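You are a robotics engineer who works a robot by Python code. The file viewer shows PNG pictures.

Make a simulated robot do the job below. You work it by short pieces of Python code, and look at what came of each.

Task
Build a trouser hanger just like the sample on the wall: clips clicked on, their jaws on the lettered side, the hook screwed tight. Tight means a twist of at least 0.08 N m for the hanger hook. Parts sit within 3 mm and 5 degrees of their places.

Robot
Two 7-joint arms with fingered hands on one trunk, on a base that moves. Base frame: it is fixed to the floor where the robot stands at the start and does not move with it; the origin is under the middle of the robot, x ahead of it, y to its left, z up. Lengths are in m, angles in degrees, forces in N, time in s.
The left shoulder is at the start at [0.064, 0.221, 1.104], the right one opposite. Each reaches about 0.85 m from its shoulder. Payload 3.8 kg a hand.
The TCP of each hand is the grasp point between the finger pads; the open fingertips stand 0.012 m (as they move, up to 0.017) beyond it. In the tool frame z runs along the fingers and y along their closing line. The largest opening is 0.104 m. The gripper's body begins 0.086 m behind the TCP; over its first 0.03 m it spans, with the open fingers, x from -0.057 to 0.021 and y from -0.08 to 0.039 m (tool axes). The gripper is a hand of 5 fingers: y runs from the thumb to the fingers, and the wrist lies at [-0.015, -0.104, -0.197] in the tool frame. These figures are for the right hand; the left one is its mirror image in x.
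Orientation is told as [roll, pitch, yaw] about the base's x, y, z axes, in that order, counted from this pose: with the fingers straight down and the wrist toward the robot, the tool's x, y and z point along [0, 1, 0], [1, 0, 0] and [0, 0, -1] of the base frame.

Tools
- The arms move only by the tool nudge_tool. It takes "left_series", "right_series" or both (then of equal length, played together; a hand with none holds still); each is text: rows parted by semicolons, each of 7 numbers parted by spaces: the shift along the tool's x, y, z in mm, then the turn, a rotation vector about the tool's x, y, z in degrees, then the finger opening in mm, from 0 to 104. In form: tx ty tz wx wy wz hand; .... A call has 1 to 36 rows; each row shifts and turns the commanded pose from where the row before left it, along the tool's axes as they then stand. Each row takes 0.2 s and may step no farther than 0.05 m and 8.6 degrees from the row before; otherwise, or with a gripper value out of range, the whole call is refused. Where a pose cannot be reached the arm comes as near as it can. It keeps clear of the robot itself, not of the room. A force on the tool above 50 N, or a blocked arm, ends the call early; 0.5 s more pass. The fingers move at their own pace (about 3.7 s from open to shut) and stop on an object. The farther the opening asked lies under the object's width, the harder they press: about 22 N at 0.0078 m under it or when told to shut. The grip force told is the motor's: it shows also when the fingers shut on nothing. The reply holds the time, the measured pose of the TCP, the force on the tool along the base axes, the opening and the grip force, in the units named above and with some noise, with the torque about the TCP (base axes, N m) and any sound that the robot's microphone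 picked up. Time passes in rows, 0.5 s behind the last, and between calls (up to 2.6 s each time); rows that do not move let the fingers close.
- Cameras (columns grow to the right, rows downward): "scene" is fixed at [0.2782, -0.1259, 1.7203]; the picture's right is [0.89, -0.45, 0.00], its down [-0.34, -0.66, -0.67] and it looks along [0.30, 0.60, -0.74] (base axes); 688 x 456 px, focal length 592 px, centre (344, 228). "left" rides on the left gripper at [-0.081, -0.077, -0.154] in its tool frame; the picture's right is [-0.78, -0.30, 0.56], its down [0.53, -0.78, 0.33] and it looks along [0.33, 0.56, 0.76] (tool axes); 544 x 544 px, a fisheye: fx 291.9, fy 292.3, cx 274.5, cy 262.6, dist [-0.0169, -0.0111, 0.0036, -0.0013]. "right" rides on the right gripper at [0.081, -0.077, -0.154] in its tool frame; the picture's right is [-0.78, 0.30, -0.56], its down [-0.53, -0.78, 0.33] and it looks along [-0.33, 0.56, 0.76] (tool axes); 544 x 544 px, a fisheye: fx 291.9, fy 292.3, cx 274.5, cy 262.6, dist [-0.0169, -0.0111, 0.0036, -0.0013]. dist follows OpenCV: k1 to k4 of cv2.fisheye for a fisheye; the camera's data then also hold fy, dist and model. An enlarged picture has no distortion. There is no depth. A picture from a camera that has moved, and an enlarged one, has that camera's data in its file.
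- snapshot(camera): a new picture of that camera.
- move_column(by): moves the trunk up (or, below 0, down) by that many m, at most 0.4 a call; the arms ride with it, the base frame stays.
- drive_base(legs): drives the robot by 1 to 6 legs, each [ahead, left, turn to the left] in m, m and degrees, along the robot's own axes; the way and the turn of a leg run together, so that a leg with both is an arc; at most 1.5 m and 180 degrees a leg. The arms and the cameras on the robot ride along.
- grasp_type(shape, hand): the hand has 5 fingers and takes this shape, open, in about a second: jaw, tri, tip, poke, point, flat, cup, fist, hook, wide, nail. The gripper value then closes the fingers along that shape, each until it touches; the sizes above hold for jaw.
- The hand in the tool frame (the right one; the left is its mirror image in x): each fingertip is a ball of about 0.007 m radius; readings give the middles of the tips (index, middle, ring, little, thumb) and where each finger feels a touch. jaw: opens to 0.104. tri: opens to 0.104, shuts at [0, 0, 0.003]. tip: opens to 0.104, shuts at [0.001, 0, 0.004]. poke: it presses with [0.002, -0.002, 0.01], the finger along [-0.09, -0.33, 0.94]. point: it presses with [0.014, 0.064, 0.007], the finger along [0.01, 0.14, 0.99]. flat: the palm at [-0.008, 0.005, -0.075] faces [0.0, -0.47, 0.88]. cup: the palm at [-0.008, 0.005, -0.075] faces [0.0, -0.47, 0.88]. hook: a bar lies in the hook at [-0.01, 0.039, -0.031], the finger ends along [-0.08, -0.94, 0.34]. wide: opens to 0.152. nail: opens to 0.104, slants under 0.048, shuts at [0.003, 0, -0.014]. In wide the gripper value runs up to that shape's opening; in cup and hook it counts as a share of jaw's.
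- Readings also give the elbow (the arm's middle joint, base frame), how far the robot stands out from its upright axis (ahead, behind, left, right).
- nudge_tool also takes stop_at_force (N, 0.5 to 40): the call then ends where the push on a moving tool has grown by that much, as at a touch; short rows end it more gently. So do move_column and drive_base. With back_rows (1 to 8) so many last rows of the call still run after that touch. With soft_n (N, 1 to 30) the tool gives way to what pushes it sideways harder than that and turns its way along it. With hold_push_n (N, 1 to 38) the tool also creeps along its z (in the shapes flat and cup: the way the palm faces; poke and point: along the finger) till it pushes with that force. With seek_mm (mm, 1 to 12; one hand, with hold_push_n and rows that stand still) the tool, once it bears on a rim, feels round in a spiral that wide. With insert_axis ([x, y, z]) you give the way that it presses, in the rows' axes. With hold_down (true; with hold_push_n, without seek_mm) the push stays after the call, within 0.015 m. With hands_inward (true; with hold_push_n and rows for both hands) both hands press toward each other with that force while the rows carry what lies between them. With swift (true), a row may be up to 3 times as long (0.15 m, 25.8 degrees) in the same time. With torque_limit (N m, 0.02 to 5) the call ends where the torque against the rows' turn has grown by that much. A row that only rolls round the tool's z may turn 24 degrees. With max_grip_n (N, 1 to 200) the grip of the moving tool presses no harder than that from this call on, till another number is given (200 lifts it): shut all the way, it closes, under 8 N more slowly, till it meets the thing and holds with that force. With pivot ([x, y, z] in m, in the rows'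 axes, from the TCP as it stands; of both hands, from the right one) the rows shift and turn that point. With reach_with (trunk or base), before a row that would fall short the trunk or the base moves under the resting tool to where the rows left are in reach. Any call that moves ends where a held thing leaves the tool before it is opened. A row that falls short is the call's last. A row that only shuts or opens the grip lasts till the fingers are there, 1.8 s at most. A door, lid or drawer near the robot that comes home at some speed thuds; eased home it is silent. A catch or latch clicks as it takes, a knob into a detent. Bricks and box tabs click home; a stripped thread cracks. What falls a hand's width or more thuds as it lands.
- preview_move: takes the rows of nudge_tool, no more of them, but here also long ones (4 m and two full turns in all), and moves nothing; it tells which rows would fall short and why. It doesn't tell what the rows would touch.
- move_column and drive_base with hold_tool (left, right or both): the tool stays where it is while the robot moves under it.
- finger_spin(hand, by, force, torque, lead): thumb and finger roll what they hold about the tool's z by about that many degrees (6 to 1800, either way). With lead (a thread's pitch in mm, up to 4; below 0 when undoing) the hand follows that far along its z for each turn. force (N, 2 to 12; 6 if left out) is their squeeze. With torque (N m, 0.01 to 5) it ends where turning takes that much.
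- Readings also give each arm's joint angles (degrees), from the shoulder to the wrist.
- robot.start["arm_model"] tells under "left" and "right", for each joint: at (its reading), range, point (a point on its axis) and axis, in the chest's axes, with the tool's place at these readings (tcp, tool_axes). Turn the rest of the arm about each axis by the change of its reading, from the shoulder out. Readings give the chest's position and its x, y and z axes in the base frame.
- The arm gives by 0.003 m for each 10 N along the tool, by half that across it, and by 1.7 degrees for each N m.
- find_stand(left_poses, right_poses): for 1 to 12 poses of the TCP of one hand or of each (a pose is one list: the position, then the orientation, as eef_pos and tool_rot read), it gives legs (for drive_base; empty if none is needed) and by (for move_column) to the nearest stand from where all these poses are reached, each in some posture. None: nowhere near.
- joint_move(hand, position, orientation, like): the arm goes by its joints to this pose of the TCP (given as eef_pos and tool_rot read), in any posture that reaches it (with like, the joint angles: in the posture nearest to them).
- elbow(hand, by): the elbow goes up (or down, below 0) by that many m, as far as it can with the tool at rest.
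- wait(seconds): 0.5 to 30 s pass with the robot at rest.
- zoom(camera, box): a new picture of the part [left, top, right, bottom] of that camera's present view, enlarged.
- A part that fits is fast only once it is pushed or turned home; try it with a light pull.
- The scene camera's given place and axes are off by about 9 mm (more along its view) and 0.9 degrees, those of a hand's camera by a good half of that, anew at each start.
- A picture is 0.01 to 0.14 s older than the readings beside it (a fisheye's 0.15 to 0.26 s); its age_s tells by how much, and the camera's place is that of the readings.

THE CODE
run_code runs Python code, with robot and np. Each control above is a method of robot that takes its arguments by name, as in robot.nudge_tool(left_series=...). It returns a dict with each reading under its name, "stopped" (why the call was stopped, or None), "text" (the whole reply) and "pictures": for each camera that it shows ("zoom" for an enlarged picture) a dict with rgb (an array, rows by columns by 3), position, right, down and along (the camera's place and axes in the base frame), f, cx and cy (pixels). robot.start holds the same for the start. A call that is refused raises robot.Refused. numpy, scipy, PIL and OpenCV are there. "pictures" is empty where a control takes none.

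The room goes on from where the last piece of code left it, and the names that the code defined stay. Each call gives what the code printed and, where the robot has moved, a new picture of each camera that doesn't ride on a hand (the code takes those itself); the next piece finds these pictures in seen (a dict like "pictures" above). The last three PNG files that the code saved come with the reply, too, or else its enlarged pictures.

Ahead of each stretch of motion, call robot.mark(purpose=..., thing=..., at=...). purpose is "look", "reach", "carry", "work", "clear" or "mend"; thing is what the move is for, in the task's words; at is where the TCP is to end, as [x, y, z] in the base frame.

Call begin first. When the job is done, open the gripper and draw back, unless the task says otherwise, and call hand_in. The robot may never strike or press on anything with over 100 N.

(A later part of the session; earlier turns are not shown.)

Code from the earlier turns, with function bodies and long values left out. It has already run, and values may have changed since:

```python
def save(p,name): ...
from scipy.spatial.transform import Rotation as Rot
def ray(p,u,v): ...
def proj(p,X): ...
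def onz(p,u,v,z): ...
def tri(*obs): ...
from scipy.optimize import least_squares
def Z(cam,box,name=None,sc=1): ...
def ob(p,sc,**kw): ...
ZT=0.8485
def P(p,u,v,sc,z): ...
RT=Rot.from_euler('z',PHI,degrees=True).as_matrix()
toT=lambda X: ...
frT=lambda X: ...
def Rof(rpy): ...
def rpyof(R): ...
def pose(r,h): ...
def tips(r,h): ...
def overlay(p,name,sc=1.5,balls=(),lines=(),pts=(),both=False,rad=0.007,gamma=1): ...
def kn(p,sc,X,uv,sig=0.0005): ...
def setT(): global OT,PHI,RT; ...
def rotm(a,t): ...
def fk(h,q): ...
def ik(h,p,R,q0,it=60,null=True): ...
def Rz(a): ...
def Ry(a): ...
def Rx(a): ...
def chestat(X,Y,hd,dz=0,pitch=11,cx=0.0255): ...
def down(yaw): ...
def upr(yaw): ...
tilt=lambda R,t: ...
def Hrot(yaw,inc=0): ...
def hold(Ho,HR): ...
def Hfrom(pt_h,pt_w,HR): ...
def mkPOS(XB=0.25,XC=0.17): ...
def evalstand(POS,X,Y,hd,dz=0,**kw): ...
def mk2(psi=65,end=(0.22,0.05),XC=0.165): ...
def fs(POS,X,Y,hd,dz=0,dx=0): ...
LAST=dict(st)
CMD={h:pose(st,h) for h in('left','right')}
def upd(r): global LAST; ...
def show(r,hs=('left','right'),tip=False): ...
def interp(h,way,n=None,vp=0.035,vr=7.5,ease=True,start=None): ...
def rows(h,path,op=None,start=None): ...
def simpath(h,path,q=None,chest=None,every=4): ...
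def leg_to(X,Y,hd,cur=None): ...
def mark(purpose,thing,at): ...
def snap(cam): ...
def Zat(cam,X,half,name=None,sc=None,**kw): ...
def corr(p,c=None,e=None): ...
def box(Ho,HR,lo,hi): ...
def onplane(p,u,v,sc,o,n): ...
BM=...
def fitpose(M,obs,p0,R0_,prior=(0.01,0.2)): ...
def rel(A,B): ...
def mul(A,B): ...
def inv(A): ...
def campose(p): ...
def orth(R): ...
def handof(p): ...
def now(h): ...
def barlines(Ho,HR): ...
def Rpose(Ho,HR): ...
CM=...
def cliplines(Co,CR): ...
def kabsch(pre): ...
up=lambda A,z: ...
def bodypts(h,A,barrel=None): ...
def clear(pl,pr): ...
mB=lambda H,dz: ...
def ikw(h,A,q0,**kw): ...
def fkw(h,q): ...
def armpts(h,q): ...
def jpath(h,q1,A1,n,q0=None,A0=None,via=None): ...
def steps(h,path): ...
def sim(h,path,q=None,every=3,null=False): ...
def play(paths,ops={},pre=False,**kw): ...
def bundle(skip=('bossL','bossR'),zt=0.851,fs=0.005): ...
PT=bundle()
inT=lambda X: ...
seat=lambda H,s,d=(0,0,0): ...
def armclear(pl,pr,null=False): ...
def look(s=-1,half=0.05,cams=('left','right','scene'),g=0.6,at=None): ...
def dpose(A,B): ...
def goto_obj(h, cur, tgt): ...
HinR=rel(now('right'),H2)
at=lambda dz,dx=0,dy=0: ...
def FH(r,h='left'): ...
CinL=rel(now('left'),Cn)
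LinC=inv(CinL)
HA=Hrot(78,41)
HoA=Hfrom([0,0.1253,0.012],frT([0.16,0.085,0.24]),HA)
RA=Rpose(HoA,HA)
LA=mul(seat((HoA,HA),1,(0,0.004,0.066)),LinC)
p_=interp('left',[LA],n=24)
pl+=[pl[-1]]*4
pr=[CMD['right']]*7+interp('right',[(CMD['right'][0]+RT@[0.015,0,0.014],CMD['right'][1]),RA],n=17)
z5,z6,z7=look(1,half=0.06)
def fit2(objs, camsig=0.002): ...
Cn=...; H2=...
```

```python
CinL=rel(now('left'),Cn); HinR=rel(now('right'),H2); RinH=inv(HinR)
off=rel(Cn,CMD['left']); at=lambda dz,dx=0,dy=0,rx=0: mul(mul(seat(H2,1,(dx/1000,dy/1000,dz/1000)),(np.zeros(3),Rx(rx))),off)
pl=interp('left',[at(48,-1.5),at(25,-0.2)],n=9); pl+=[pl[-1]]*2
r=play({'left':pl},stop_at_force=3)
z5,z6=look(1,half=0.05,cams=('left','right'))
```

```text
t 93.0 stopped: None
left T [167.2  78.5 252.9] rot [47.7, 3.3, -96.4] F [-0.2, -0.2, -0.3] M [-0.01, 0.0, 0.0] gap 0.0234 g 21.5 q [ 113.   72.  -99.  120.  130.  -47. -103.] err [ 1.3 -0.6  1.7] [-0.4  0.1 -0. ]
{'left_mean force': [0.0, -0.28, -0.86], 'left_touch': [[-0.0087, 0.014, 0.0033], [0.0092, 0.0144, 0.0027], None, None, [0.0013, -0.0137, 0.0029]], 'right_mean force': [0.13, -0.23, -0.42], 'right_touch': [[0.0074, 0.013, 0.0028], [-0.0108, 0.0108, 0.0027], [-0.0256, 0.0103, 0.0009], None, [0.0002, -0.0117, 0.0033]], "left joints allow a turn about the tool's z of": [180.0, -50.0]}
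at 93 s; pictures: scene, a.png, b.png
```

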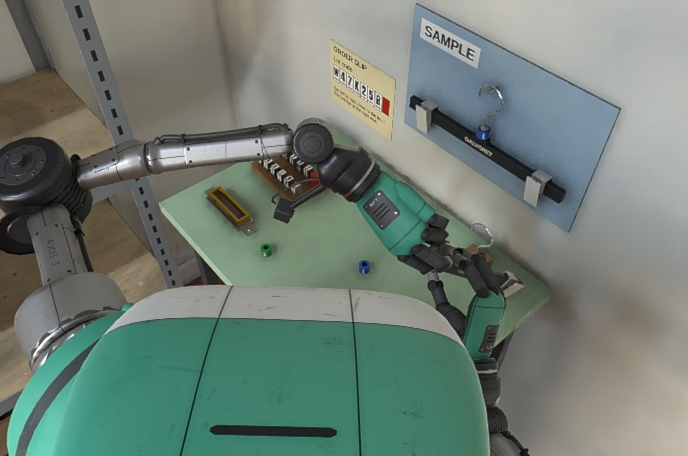

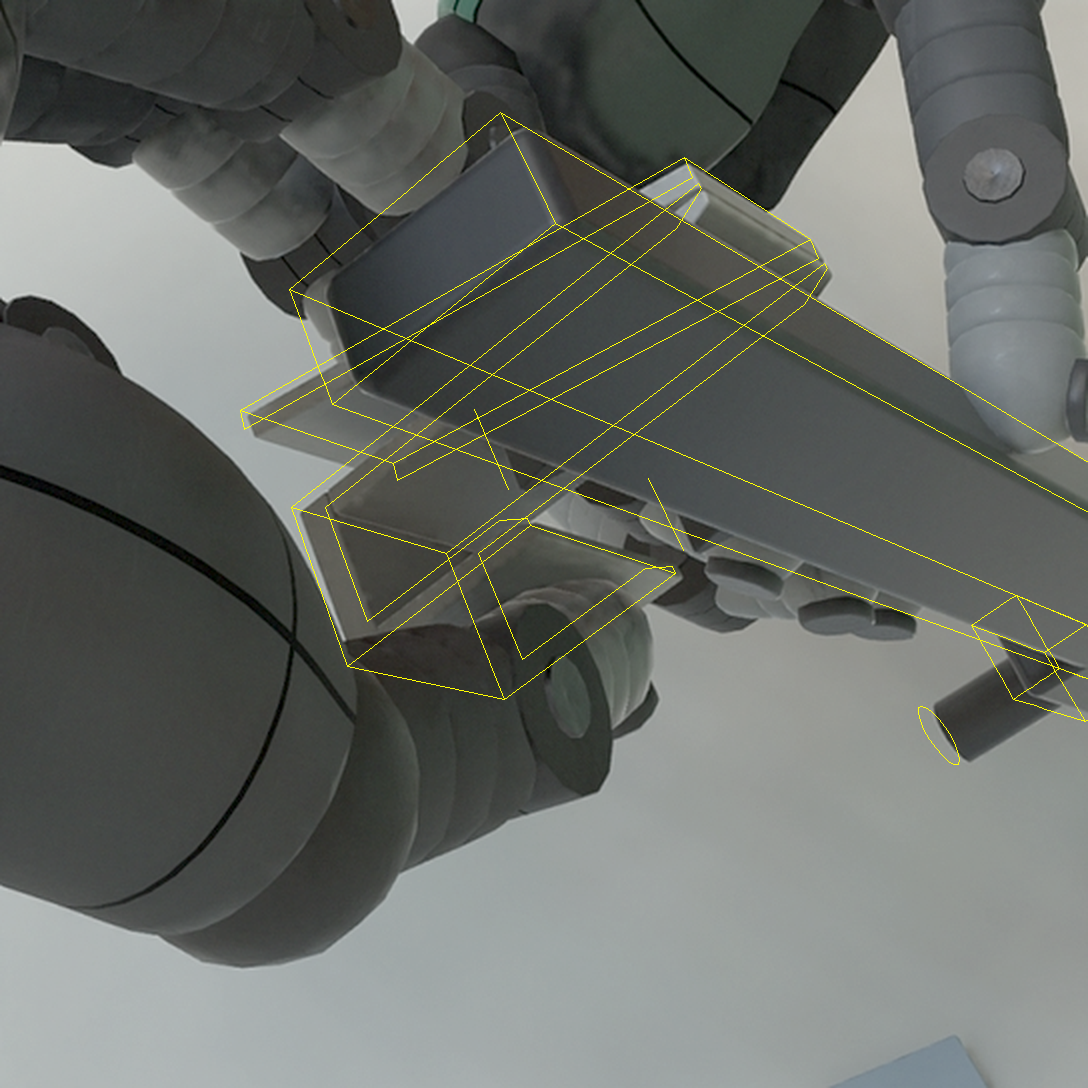

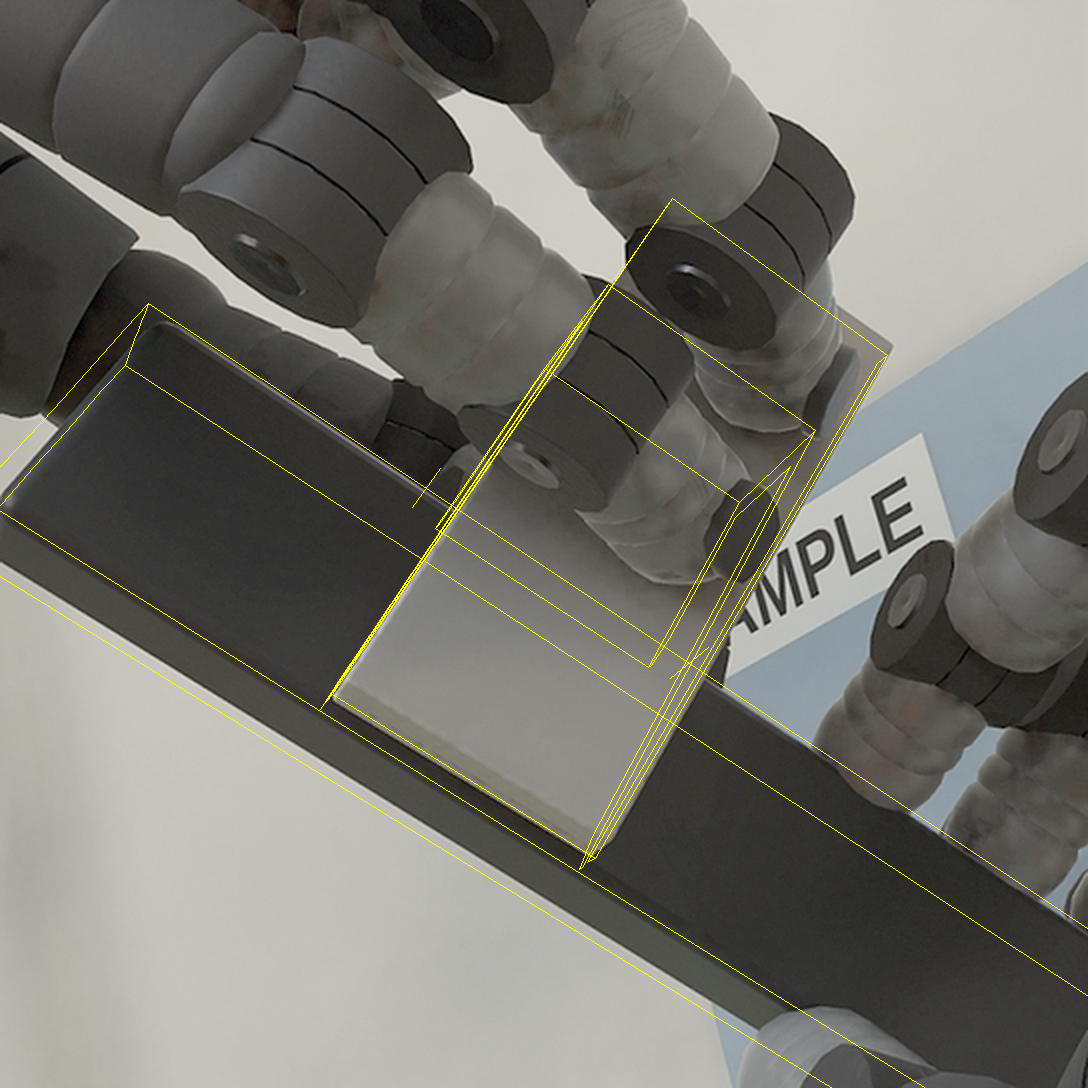

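```python
Cn,H3=fit2([(CM,[(z5,2,dict(lev=(247,414),jaw=(689,163),lptb=(832,273),uf=(297,511),st=(534,524),stb=(683,576))),(z6,2,dict(lpt=(332,699),jaw=(342,681),jawb=(607,843),levb=(894,346)))],mul(now('left'),CinL),(0.01,0.02)),
 (BM,[(z5,2,dict(ribL1k=(528,492),ribL2k=(701,553),barLb=(527,127),barLt=(326,279),barLtk=(357,385),spig=(951,737))),(z6,2,dict(ribL1=(457,466),barLt=(165,319)))],H2,(0.01,0.01))])
d=dpose(seat(H3,1),Cn); print('clip vs seat',d,dpose(H2,H3))
if abs(d[0][:2]).max()<3:
    H2=H3; CinL=rel(now('left'),Cn); off=rel(Cn,CMD['left'])
    mark('work','clip',at(0)[0])
    pl=[at(z) for z in (24,22,19,16,13,10,7.5,5.5,4,3,2,1,0)]+[at(-z,0,0.12*z,-0.45*z) for z in np.arange(1,11)]
    r=play({'left':pl},stop_at_force=7)
    print('F in H',FH(r),FH(r,'right'))
    z5,z6=look(1,half=0.055,cams=('left','right'))
```

```text
resid [-0.1  0.1  0.2 -0.2  0.2 -0.   0.   0.   0.2  0.2 -0.3 -0.1 -0.1 -0.3
  0.1 -0.  -0.1  0.2  0.1 -0.1 -0.2 -0.3 -0.2 -0.3 -0.1  0.2  0.1  0.7
  0.3  0.2 -0.   0.1 -0.2  0.2  0.2  0.1] {'left': [0.4, -0.6, 0.7], 'right': [-0.4, 0.5, -0.6]}
clip vs seat (array([-1.5,  0.6, 25.4]), array([-0.4,  0.3, -0.1])) (array([ 0.3, -1.1, -0.7]), array([0.1, 0. , 0.2]))
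t 98.1 stopped: None
left T [144.9  86.6 226.2] rot [51.7, 4.1, -96.1] F [4.3, -0.5, 3.1] M [0.07, -0.03, 0.01] gap 0.0233 g 20.6 q [ 109.   80. -100.  127.  128.  -42. -109.] err [1.4 0.2 1.3] [-0.3  0.1  0.2]
{'left_touch': [[-0.007, 0.0118, 0.0038], [0.0095, 0.0151, 0.0029], None, None, [0.0021, -0.0151, 0.0023]], 'right_touch': [[0.0069, 0.0108, 0.0032], [-0.0105, 0.0108, 0.0028], [-0.0288, 0.0106, 0.0011], None, [-0.0011, -0.0128, 0.0032]], "left joints allow a turn about the tool's z of": [150.0, -70.0], 'heard': 'snap'}
F in H [-0.4 -1.1  5.2] [-1.   0.3 -4.9]
at 98 s; pictures: scene, a.png, b.png
```

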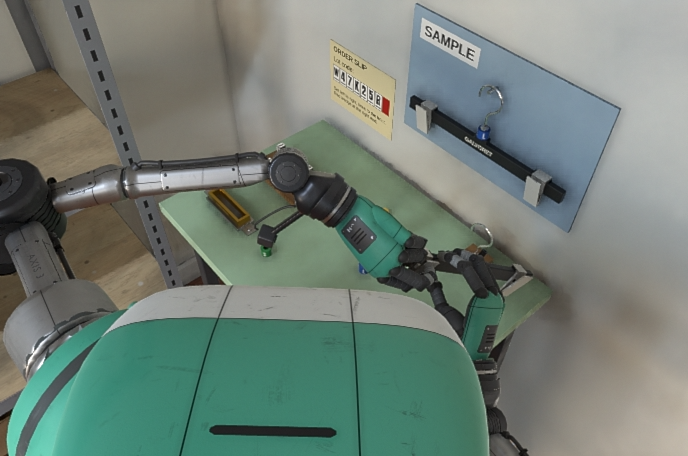

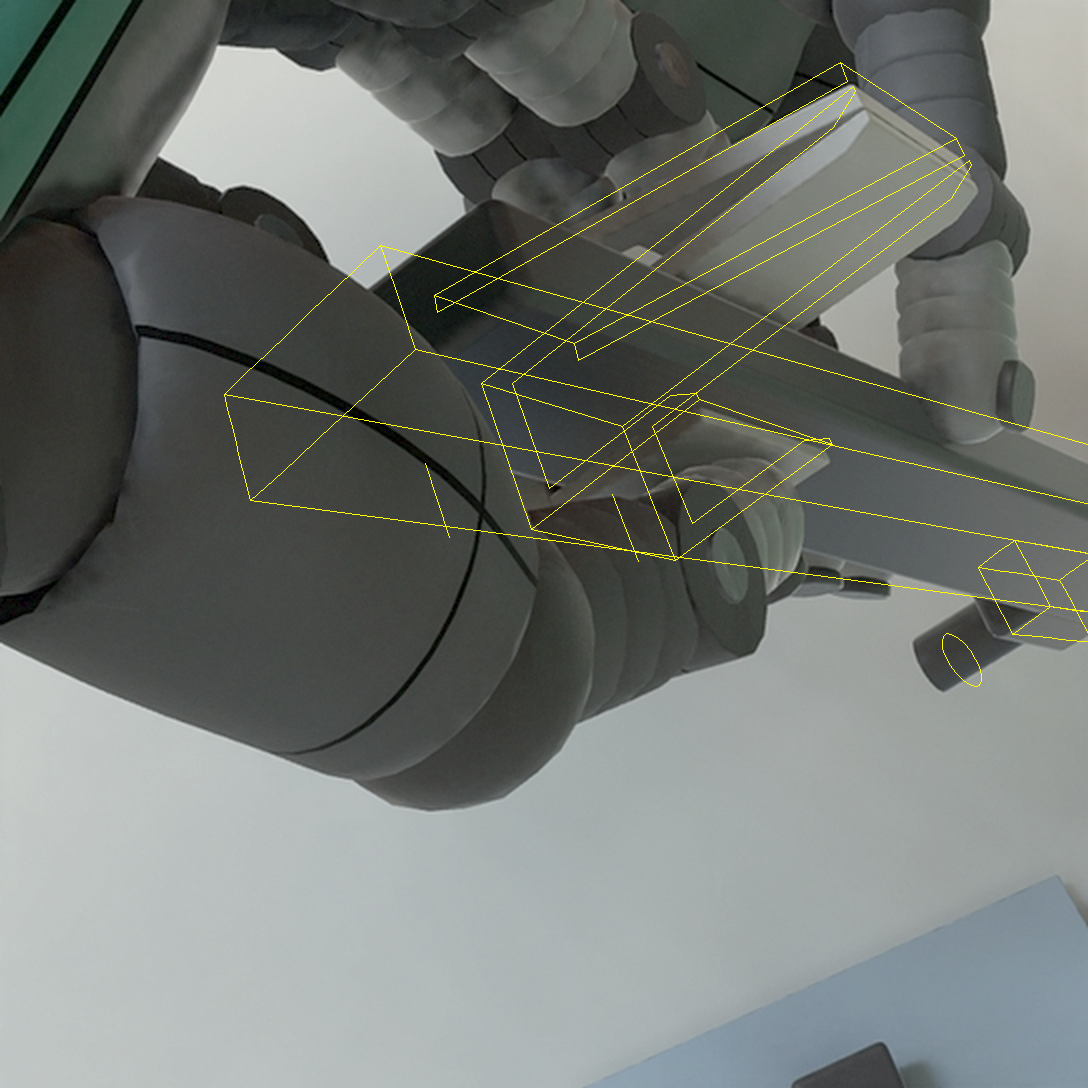

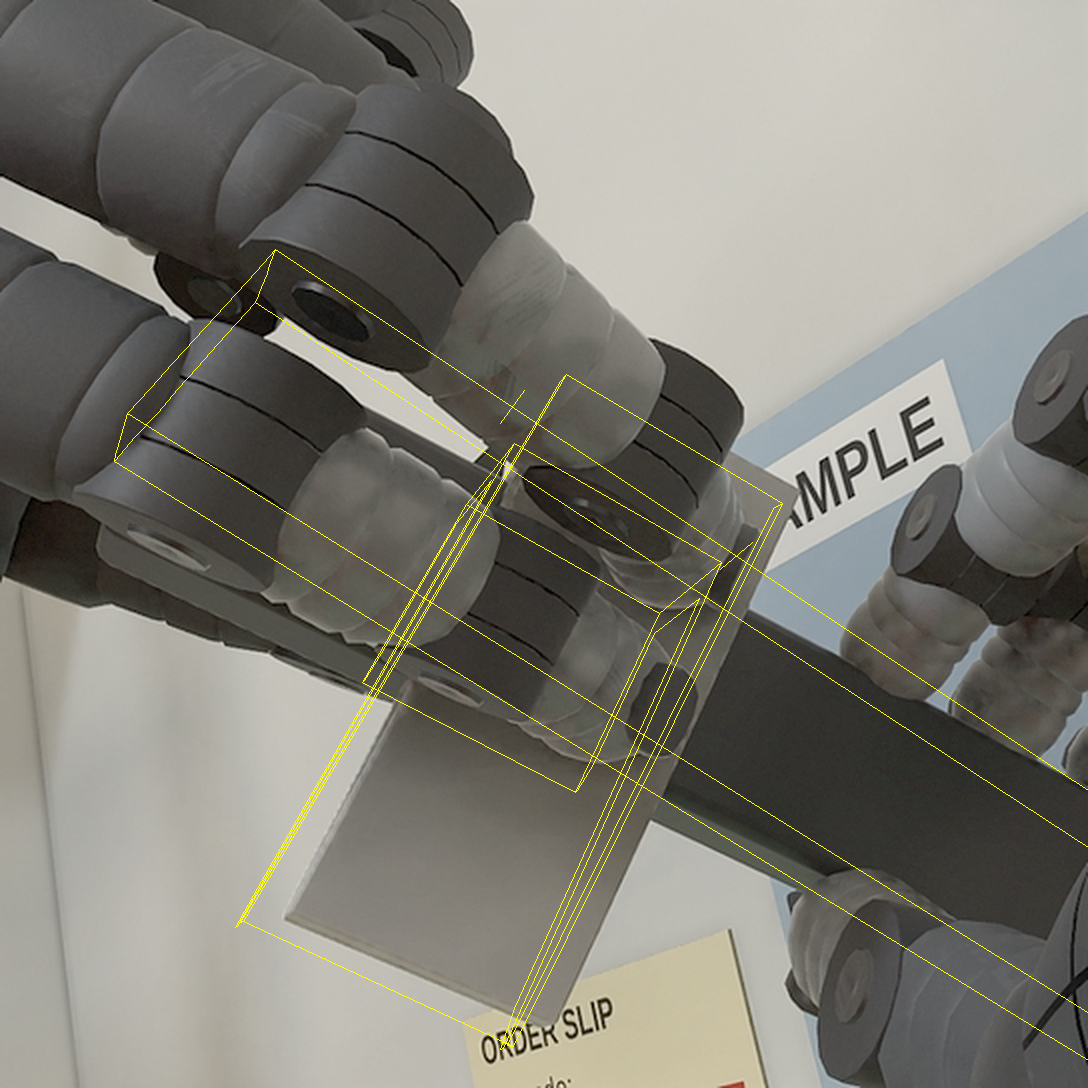

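```python
pl=[at(-z,0,0.12*z,-0.45*z) for z in (7,4,1,-1.5,-3.5,-3.5,-3.5)]
r=play({'left':pl})
print('F in H',FH(r),FH(r,'right'))
z5,z6=look(1,half=0.055,cams=('left','right'))
```

```text
t 99.6 stopped: None
left T [152.9  84.7 234.6] rot [45.5, 3.6, -96.6] F [-0.4, -1.2, 0.2] M [0.03, -0.01, -0.05] gap 0.0236 g 21.8 q [ 111.   75.  -98.  122.  128.  -48. -103.] err [ 0.4  0.4 -0. ] [-0.1  0.3  0.1]
{'left_mean force': [-0.5, -0.87, 0.24], 'left_touch': [[-0.0083, 0.0138, 0.0045], [0.0093, 0.015, 0.0035], None, None, [0.0005, -0.0152, 0.0033]], 'right_mean force': [0.51, 1.28, -1.53], 'right_touch': [[0.0056, 0.0151, 0.0029], [-0.0096, 0.0124, 0.0023], [-0.0275, 0.0109, 0.0002], None, [0.0012, -0.011, 0.0025]], "left joints allow a turn about the tool's z of": [170.0, -50.0]}
F in H [-0.9  0.5 -0.2] [ 1.3 -1.4 -0.8]
at 100 s; pictures: scene, a.png, b.png
```

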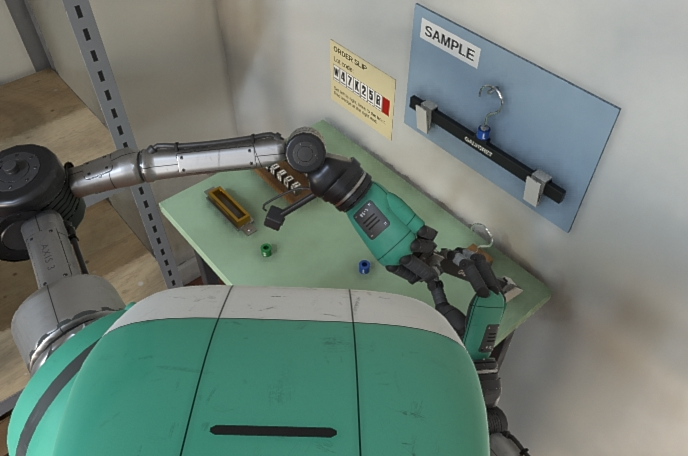

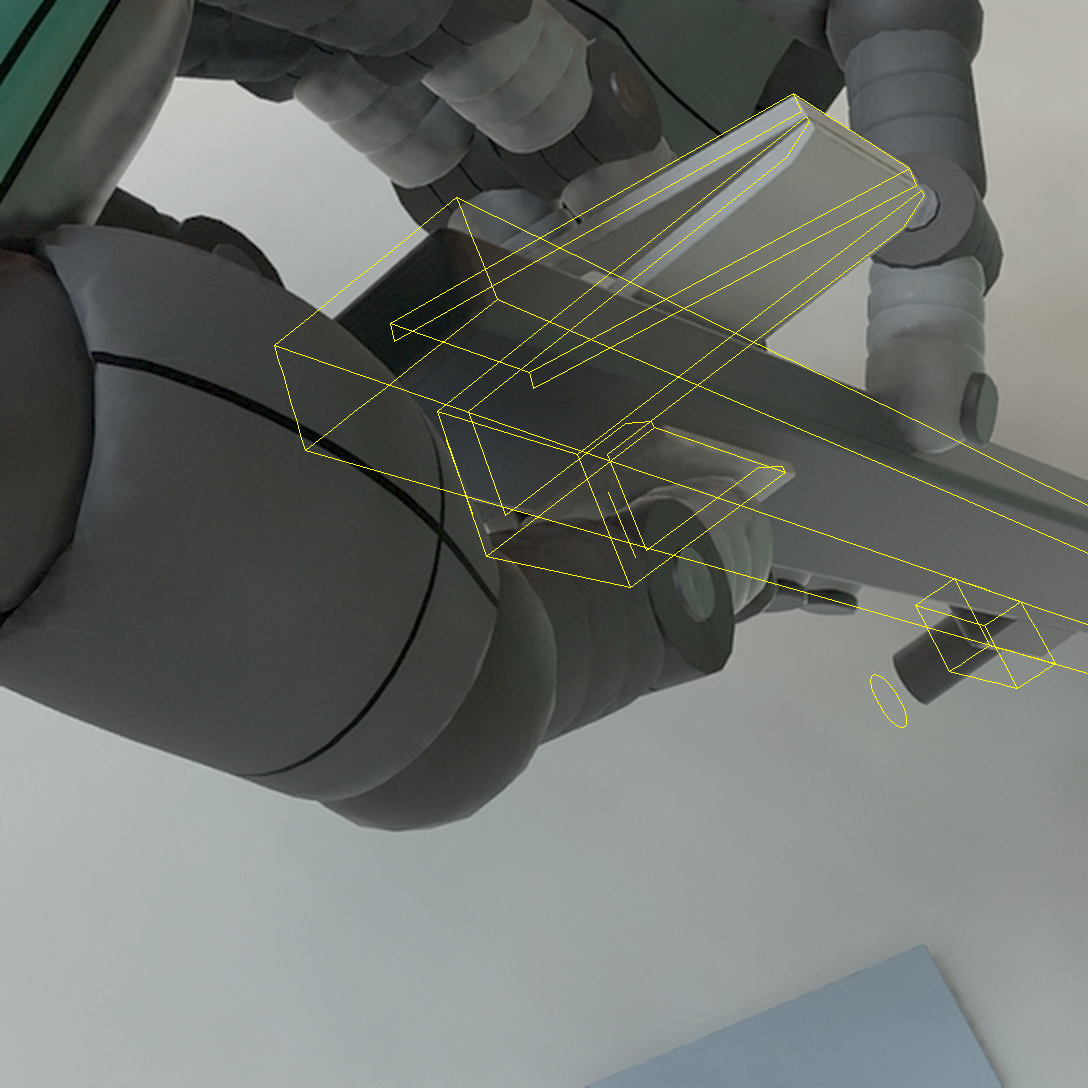

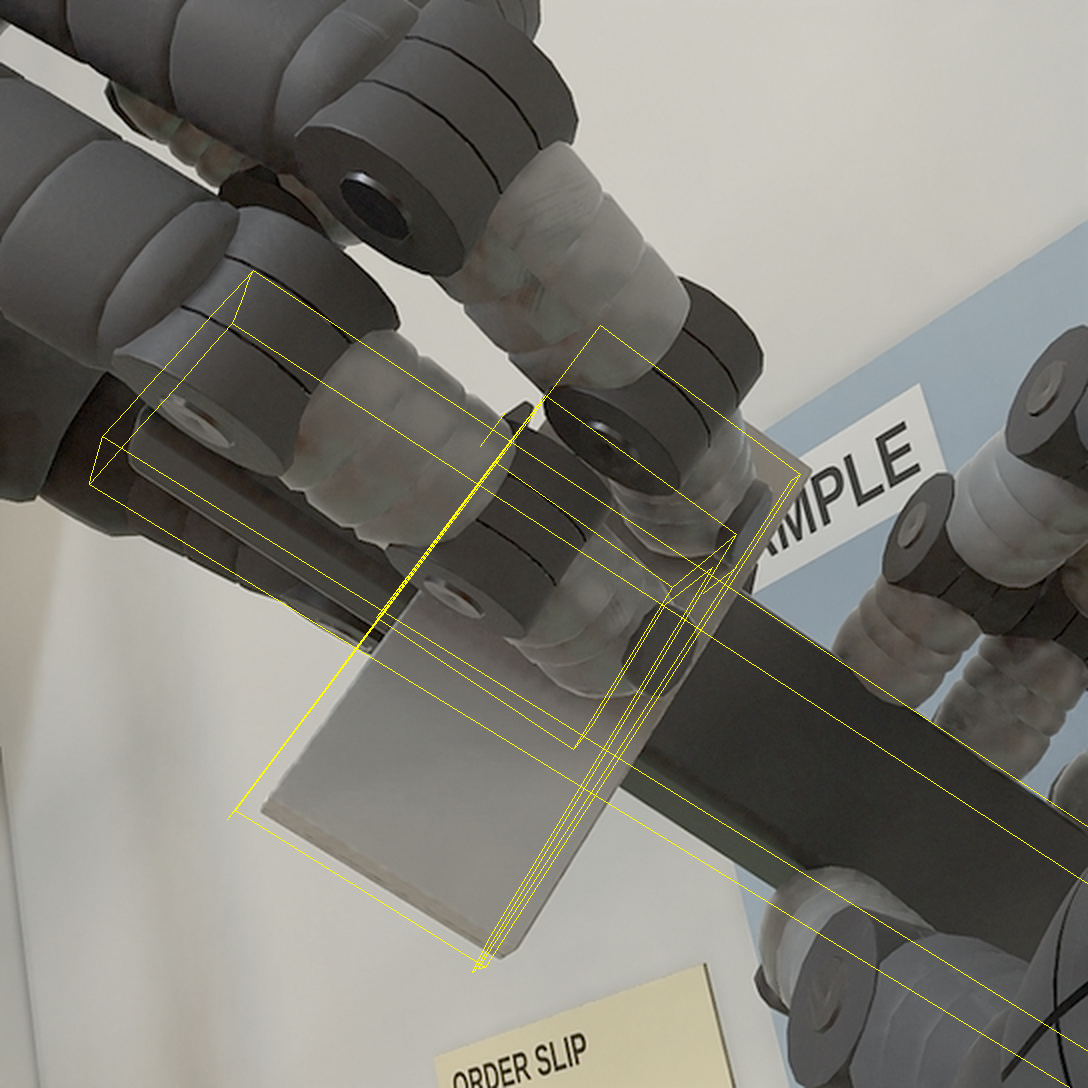

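```python
pl=[at(z,-0.7,-0.4,2.0) for z in (6,8.5,8.5,8.5)]
r=play({'left':pl})
print('F in H',FH(r),FH(r,'right'))
z5,z6=look(1,half=0.055,cams=('left','right'))
```

```text
t 100.5 stopped: None
left T [156.  83. 239.] rot [45.2, 3.6, -96.7] F [-2.8, -0.1, -0.6] M [0.03, 0.1, 0.05] gap 0.0228 g 21.2 q [ 111.   74.  -98.  122.  129.  -49. -102.] err [0.5 0.1 0.6] [-0.1  0.1 -0. ]
{'left_mean force': [-2.78, 0.03, -0.8], 'left_touch': [[-0.0068, 0.0142, 0.0041], [0.0094, 0.0147, 0.0025], None, None, [0.0003, -0.0152, 0.0033]], 'right_mean force': [2.72, 0.11, 0.04], 'right_touch': [[0.0057, 0.015, 0.0037], [-0.0096, 0.0118, 0.0028], [-0.0267, 0.0091, -0.0002], None, [0.0004, -0.01, 0.001]], "left joints allow a turn about the tool's z of": [180.0, -50.0]}
F in H [-0.   1.5 -2.5] [ 0.2 -2.   1.9]
at 101 s; pictures: scene, a.png, b.png
```

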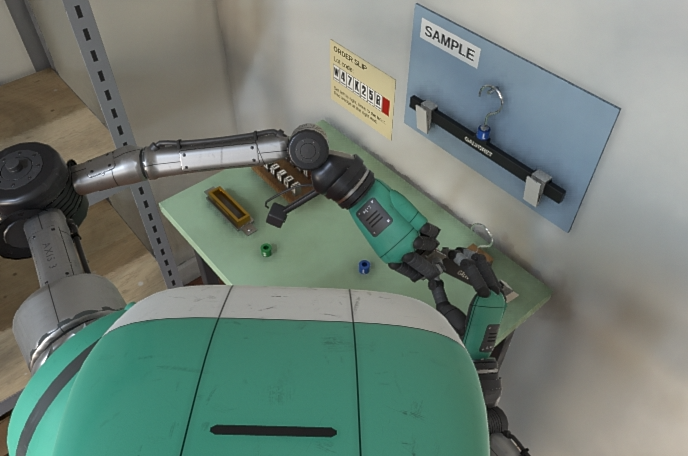

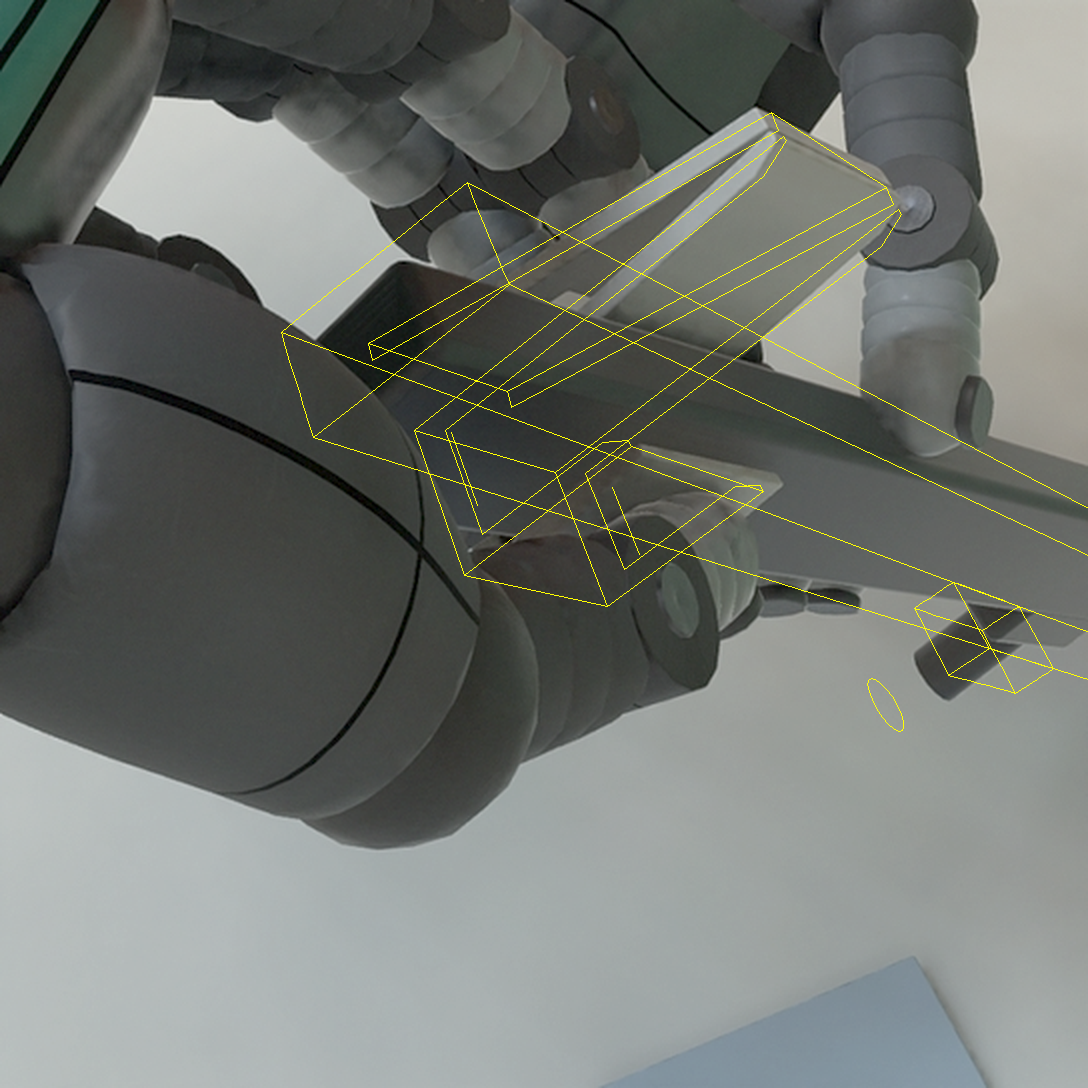

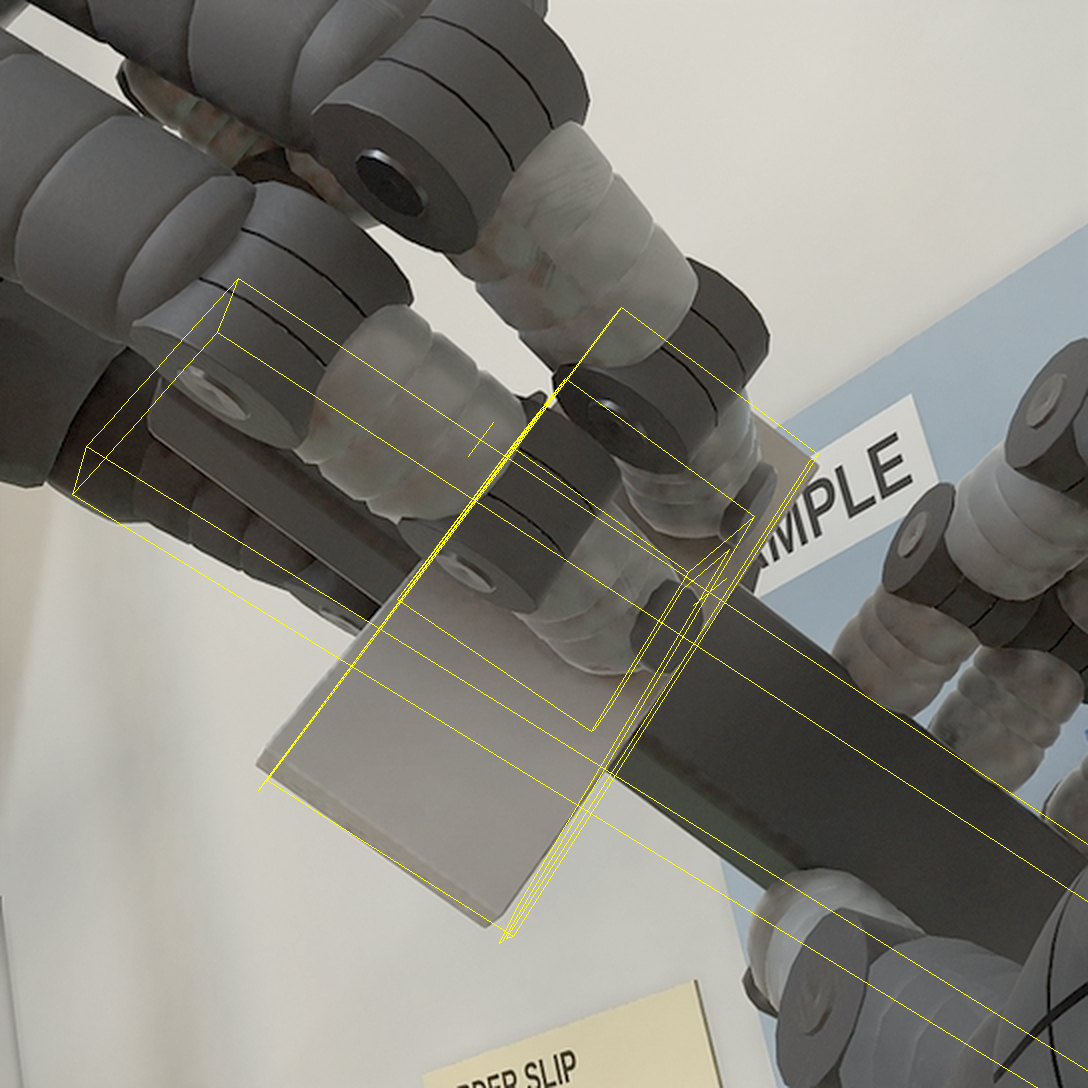

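```python
Rn=now('right'); X,e=tri((corr(z5),912/2,207/2),(corr(z6),817/2,1005/2)); print('thumb IP in H',rel(H2,(X,np.eye(3)))[0]*1000,e,'tool',rel(Rn,(X,np.eye(3)))[0]*1000)
print('radius',68/2/z5['f']*((X-corr(z5)['position'])@corr(z5)['along'])*1000)
HS=Hrot(90,0); HoS=frT([0.165,0.017,0.0384]); RS=Rpose(HoS+[0,0,0.016],HS)
ringp=PT['blue'].copy(); ringp[2]=ZT
gR=(ringp+[0,0,0.0135],down(-30))
L1=at(1,-0.5); L2=at(34,0,22)
pl=interp('left',[L2,(frT([0.19,0.19,0.19]),down(-70)@Ry(20)),up(gR,0.035)],n=22,start=L1,vp=0.02); pl+=[pl[-1]]*4
pr=[CMD['right']]*6+interp('right',[RS],n=18); pr=[(a[0]+RT@[-0.015,-0.03,0.0]*4*e*(1-e),a[1]) for a,e in zip(pr,np.r_[np.zeros(6),np.linspace(0,1,19)[1:]])]
clear(pl,pr); armclear(pl,pr); sim('left',pl); sim('right',pr,every=6); print(steps('left',[L1]+pl),steps('right',pr))
print([np.round(toT(mul(mul(b,HinR),(np.array([-0.01,-0.138,-0.0384]),np.eye(3)))[0]),3).tolist() for b in pr[5::2]])
play({'left':[L1]+pl,'right':[CMD['right']]+pr},pre=True)
```

```text
thumb IP in H [-23.008   89.2839 -27.0728] [np.float64(0.6), np.float64(0.6)] tool [ 10.9972 -27.8821 -18.9522]
radius 8.873908726838255
hands [-24 -15  -4   1   1   2   2  19  46  73  98 117 135 152 166 178 187 196
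 202 206 207 206 201 195 195 195]
L-table [264 275 290 287 282 275 266 257 247 237 228 222 215 201 185 169 152 134
 116 103  94  91  91  91  91  91]
R-table [26 26 26 26 26 26 26 25 25 25 25 25 26 27 28 29 31 32 34 36 34 30 25 19
 19 19]
forearm [120 127 137 143 143 143 147 156 170 186 202 216 229 242 253 264 273 279
 282 284 287 290 289 285 285 285]
0 [ 111.   76.  -98.  123.  128.  -47. -104.] e 0.000 m 21 elbow [-0.23  0.38  0.36]
3 [ 114.   74.  -95.  121.  130.  -51. -100.] e 0.000 m 23 elbow [-0.22  0.38  0.37]
6 [117.  73. -99. 119. 122. -51. -80.] e 0.000 m 25 elbow [-0.22  0.38  0.38]
9 [ 116.   72. -104.  112.  117.  -52.  -66.] e 0.000 m 32 elbow [-0.21  0.38  0.37]
12 [ 114.   71. -108.  107.  113.  -50.  -53.] e 0.000 m 37 elbow [-0.21  0.38  0.37]
15 [ 111.   71. -112.  103.  110.  -45.  -42.] e 0.000 m 35 elbow [-0.2   0.38  0.36]
18 [ 107.   69. -116.   98.  107.  -39.  -29.] e 0.000 m 31 elbow [-0.19  0.38  0.35]
21 [ 105.   67. -117.   96.  107.  -36.  -24.] e 0.000 m 30 elbow [-0.18  0.38  0.35]
24 [ 105.   67. -117.   96.  107.  -36.  -24.] e 0.000 m 30 elbow [-0.18  0.38  0.35]
25 [ 105.   67. -117.   96.  107.  -36.  -24.] e 0.000 m 30 elbow [-0.18  0.38  0.35]
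0 [ 45.  29. -76. 102.  80.  46.   4.] e 0.000 m 42 elbow [ 0.02 -0.42  0.14]
6 [ 45.  31. -77. 103.  79.  46.   5.] e 0.000 m 41 elbow [ 0.02 -0.42  0.14]
12 [ 46.  38. -86. 100.  57.  59.  15.] e 0.000 m 44 elbow [ 0.02 -0.46  0.15]
18 [ 48.  36. -93.  88.  40.  71.  16.] e 0.000 m 44 elbow [ 0.02 -0.45  0.15]
23 [ 49.  31. -96.  78.  32.  77.  15.] e 0.000 m 38 elbow [ 0.03 -0.42  0.15]
(np.float64(0.024019255592529553), np.float64(6.374625017871188)) (np.float64(0.015496637290357744), np.float64(2.9447231409330215))
[[0.314, 0.04, 0.027], [0.31, 0.026, 0.024], [0.309, 0.011, 0.02], [0.309, -0.0, 0.016], [0.308, -0.008, 0.014], [0.307, -0.012, 0.013], [0.305, -0.013, 0.013], [0.303, -0.01, 0.014], [0.3, -0.004, 0.015], [0.303, 0.007, 0.016]]
27 rows: every row is in reach
left fingertips at the last pose, as now bent (base frame): [[0.647, 0.459, 0.895], [0.653, 0.475, 0.896], [0.635, 0.498, 0.965], [0.638, 0.509, 0.97], [0.612, 0.477, 0.896]]
right fingertips at the last pose, as now bent (base frame): [[0.561, 0.207, 0.926], [0.576, 0.212, 0.925], [0.592, 0.214, 0.923], [0.611, 0.206, 0.925], [0.566, 0.208, 0.892]]
at 101 s; pictures: scene
```

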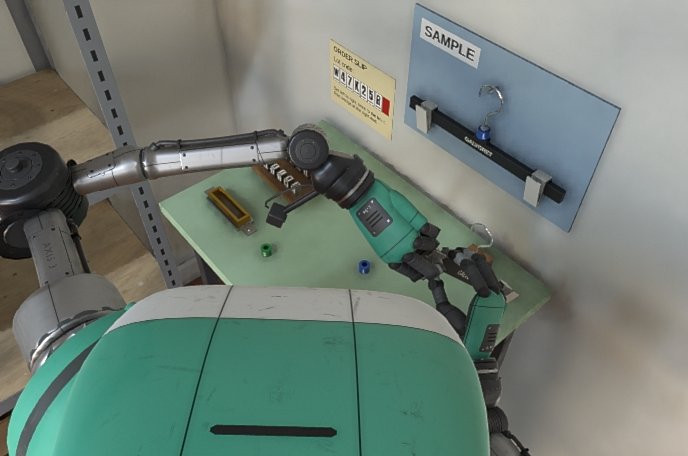

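```python
L2=at(42,0,25); RS=Rpose(HoS+[0,0,0.02],HS)
mark('clear','clip',L2[0])
r=play({'left':[at(4,-0.7,-0.2,1),L1,L1,L1]},{'left':[16,16,44,44]},quiet=True)
pl=interp('left',[L2,(frT([0.19,0.19,0.21]),down(-70)@Ry(20)),up(gR,0.035)],n=22,vp=0.02); pl+=[pl[-1]]*4
pr=[CMD['right']]*6+interp('right',[RS],n=18); pr=[(a[0]+RT@[-0.01,-0.015,0.005]*4*e*(1-e),a[1]) for a,e in zip(pr,np.r_[np.zeros(6),np.linspace(0,1,19)[1:]])]
mark('reach','blue size ring',gR[0])
r=play({'left':pl,'right':pr},{'left':[44]*10+[34]},tip=True)
def hanglines(Hh): return barlines(*Hh)+cliplines(*seat(Hh,1))+cliplines(*seat(Hh,-1))
def ringlines(o,R=np.eye(3)): return [[o+R@np.array([rr*np.cos(t),rr*np.sin(t),z])/1000 for t in np.linspace(0,6.29,30)] for rr,z in[(10.5,0),(10.5,16),(5.4,16)]]
Hh=mul(now('right'),HinR)
z5=Zat('left',ringp+[0,0,0.02],0.04,'a.png',sc=1.5,lines=ringlines(ringp),gamma=0.7)
z6=Zat('right',Hh[0]+Hh[1]@[0,0.115,-0.01],0.07,'b.png',lines=hanglines(Hh)+ringlines(ringp),gamma=0.6)
pL=snap('left'); overlay(pL,'c.png',2,lines=hanglines(Hh),gamma=0.7)
```

```text
t 107.8 stopped: None
left T [204.9 255.9  47.5] rot [-0.3, 0.0, -17.0] F [0.6, 0.0, -0.2] M [0.0, 0.02, 0.01] gap 0.0337 g 0.0 q [ 106.   67. -119.   96.  108.  -36.  -24.] err [-1.1  0.  -1. ] [-0.3  0.1 -0.1]
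  tips [[-8.0, 24.1, 4.1], [8.7, 25.0, 4.3], [24.1, -6.7, -55.0], [37.1, -8.1, -62.0], [0.5, -24.6, 3.2]]
right T [83.3  9.2 60.6] rot [-109.4, -85.2, -142.9] F [-0.1, 0.5, -0.5] M [-0.03, 0.1, -0.01] gap 0.0194 g 21.6 q [ 49.  32. -96.  80.  32.  75.  14.] err [-0.6 -2.5  1.6] [-0.4  0.2  0.1]
  tips [[6.5, 17.7, 4.3], [-11.0, 15.8, 2.9], [-27.6, 15.4, 1.1], [-42.7, 15.7, -11.6], [0.5, -16.8, 2.1]]
{'left_mean force': [0.28, 0.07, -0.16], 'right_mean force': [-0.41, 0.51, -0.78], 'right_touch': [[0.0062, 0.0131, 0.0035], [-0.0108, 0.0113, 0.0031], [-0.0266, 0.0105, 0.0007], None, [-0.0012, -0.0126, 0.0017]], "left joints allow a turn about the tool's z of": [140.0, -10.0], "right joints allow a turn about the tool's z of": [140.0, -170.0]}
at 108 s; pictures: scene, a.png, b.png, c.png
```

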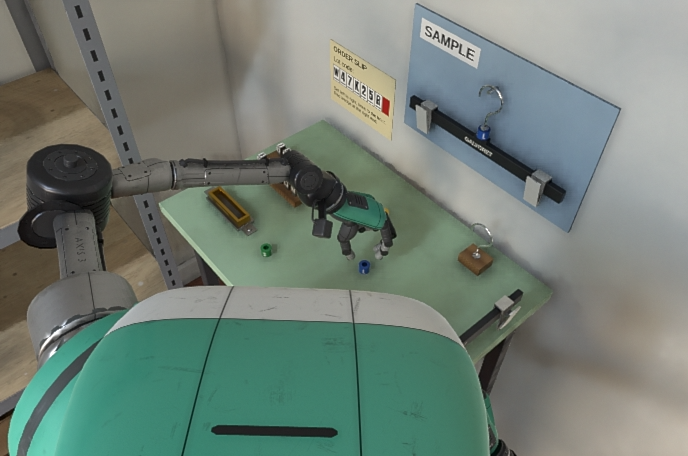

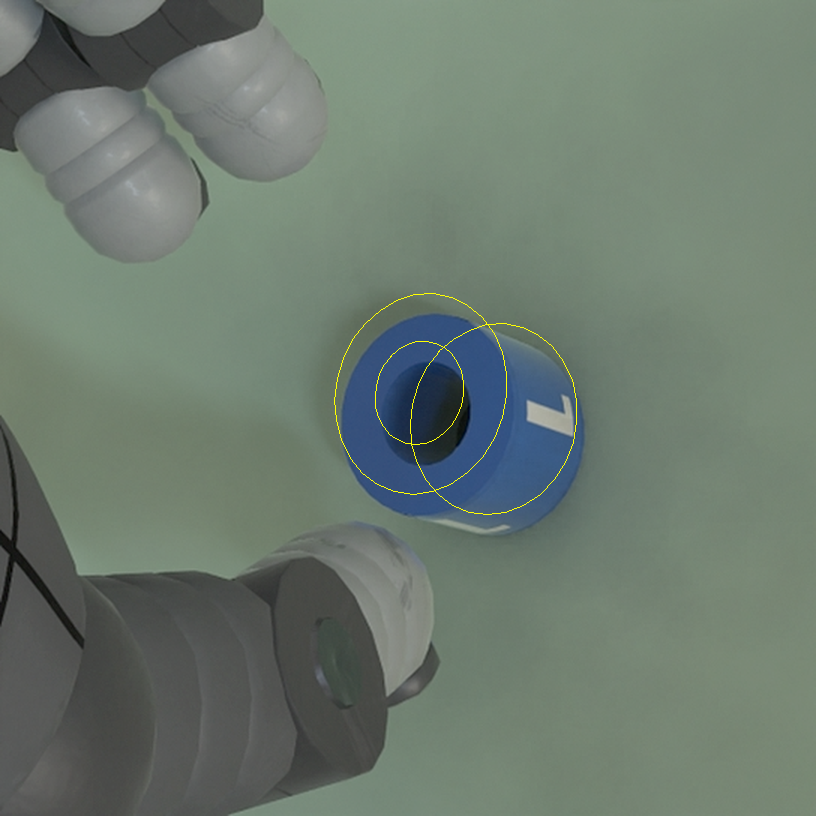

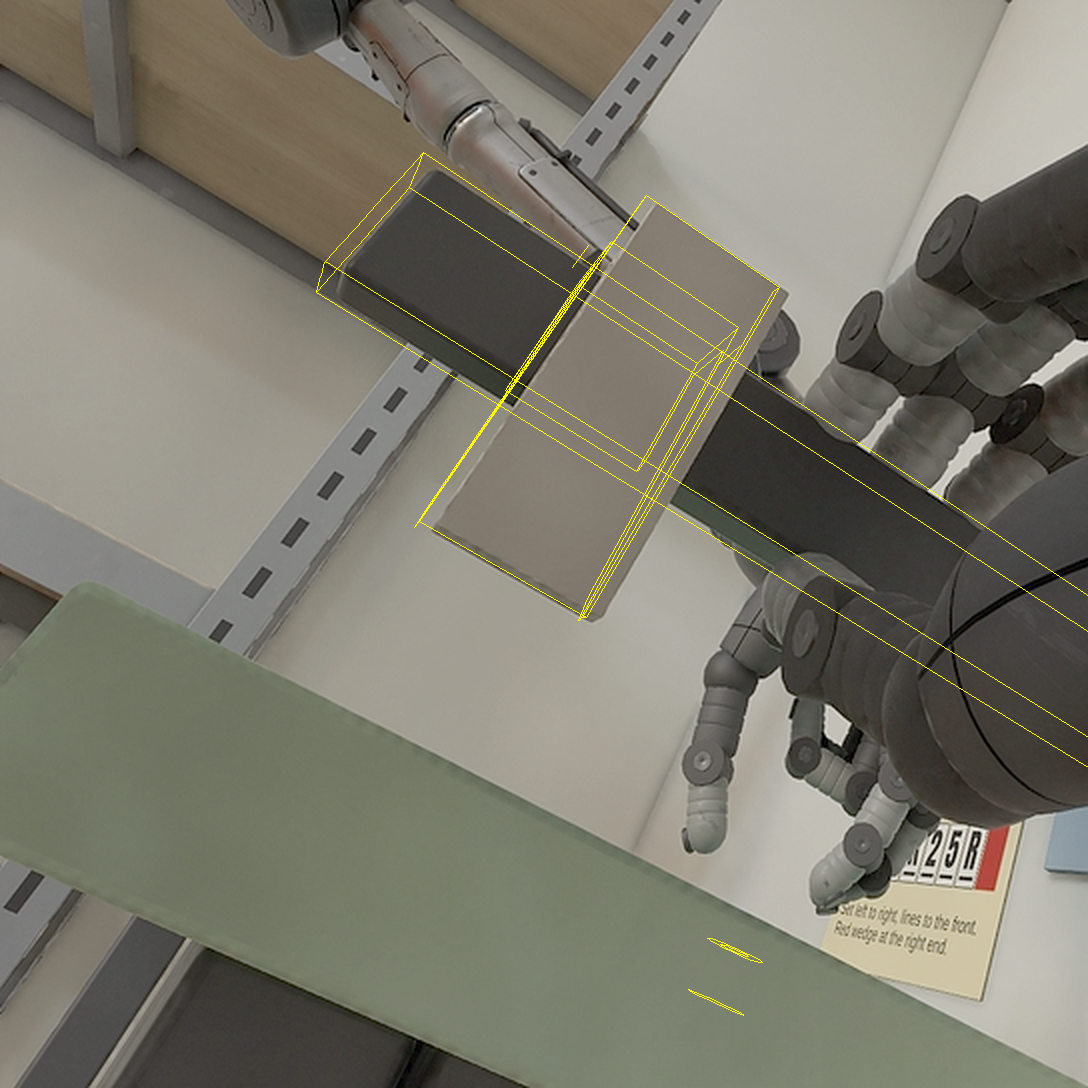

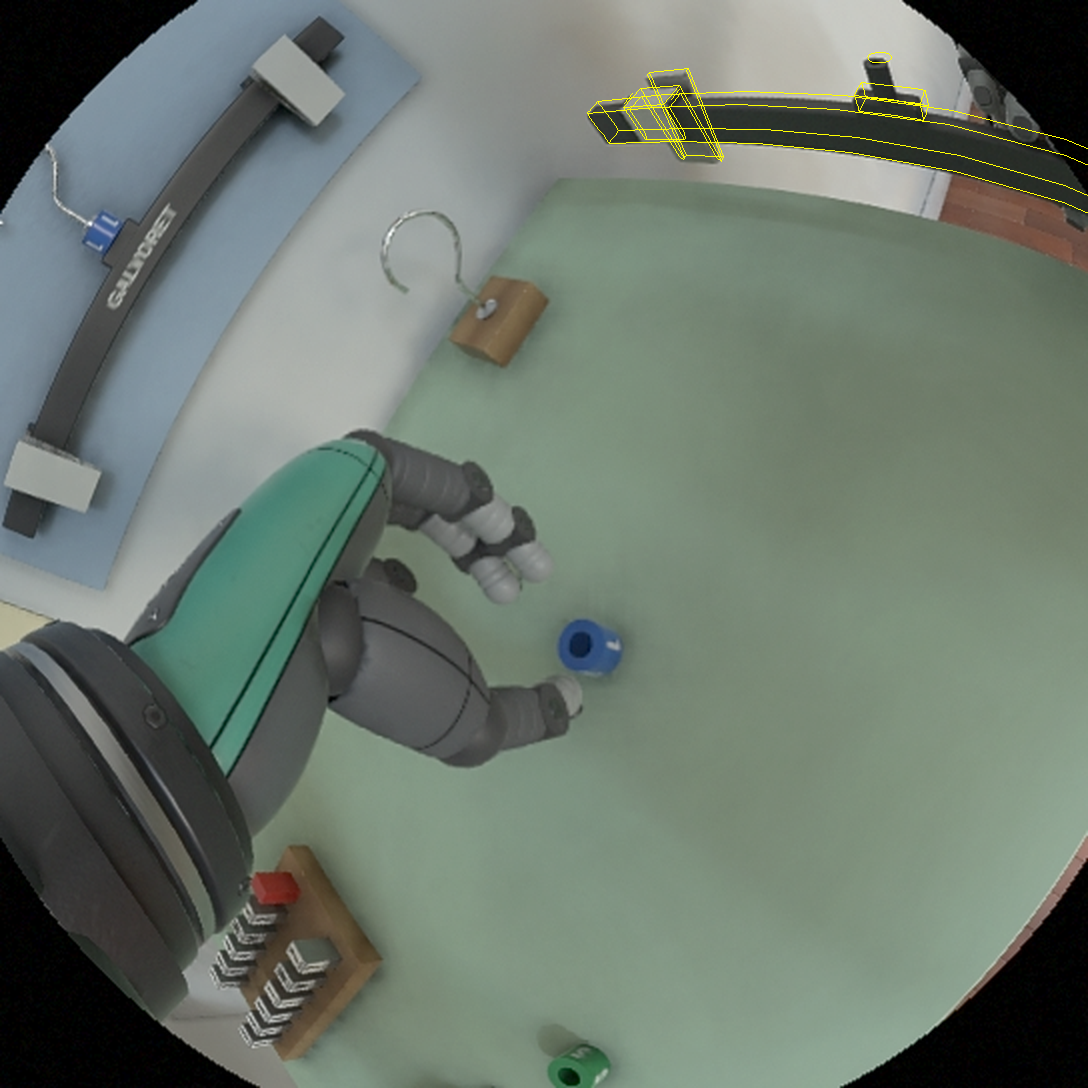

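```python
edge=[[frT([x,0,0]) for x in np.linspace(0,0.43,30)]]
z1=Zat('left',seat(Hh,-1)[0]+[0,0,-0.02],0.06,'a.png',lines=hanglines(Hh)+edge,gamma=0.6)
z2=Zat('left',Hh[0]+Hh[1]@[0,0.04,-0.01],0.06,'b.png',lines=hanglines(Hh)+edge,gamma=0.6)
z3=Zat('scene',seat(Hh,-1)[0]+[0,0,-0.02],0.05,'c.png',lines=hanglines(Hh)+edge,gamma=0.6)
```

```text
at 108 s; pictures: a.png, b.png, c.png
```

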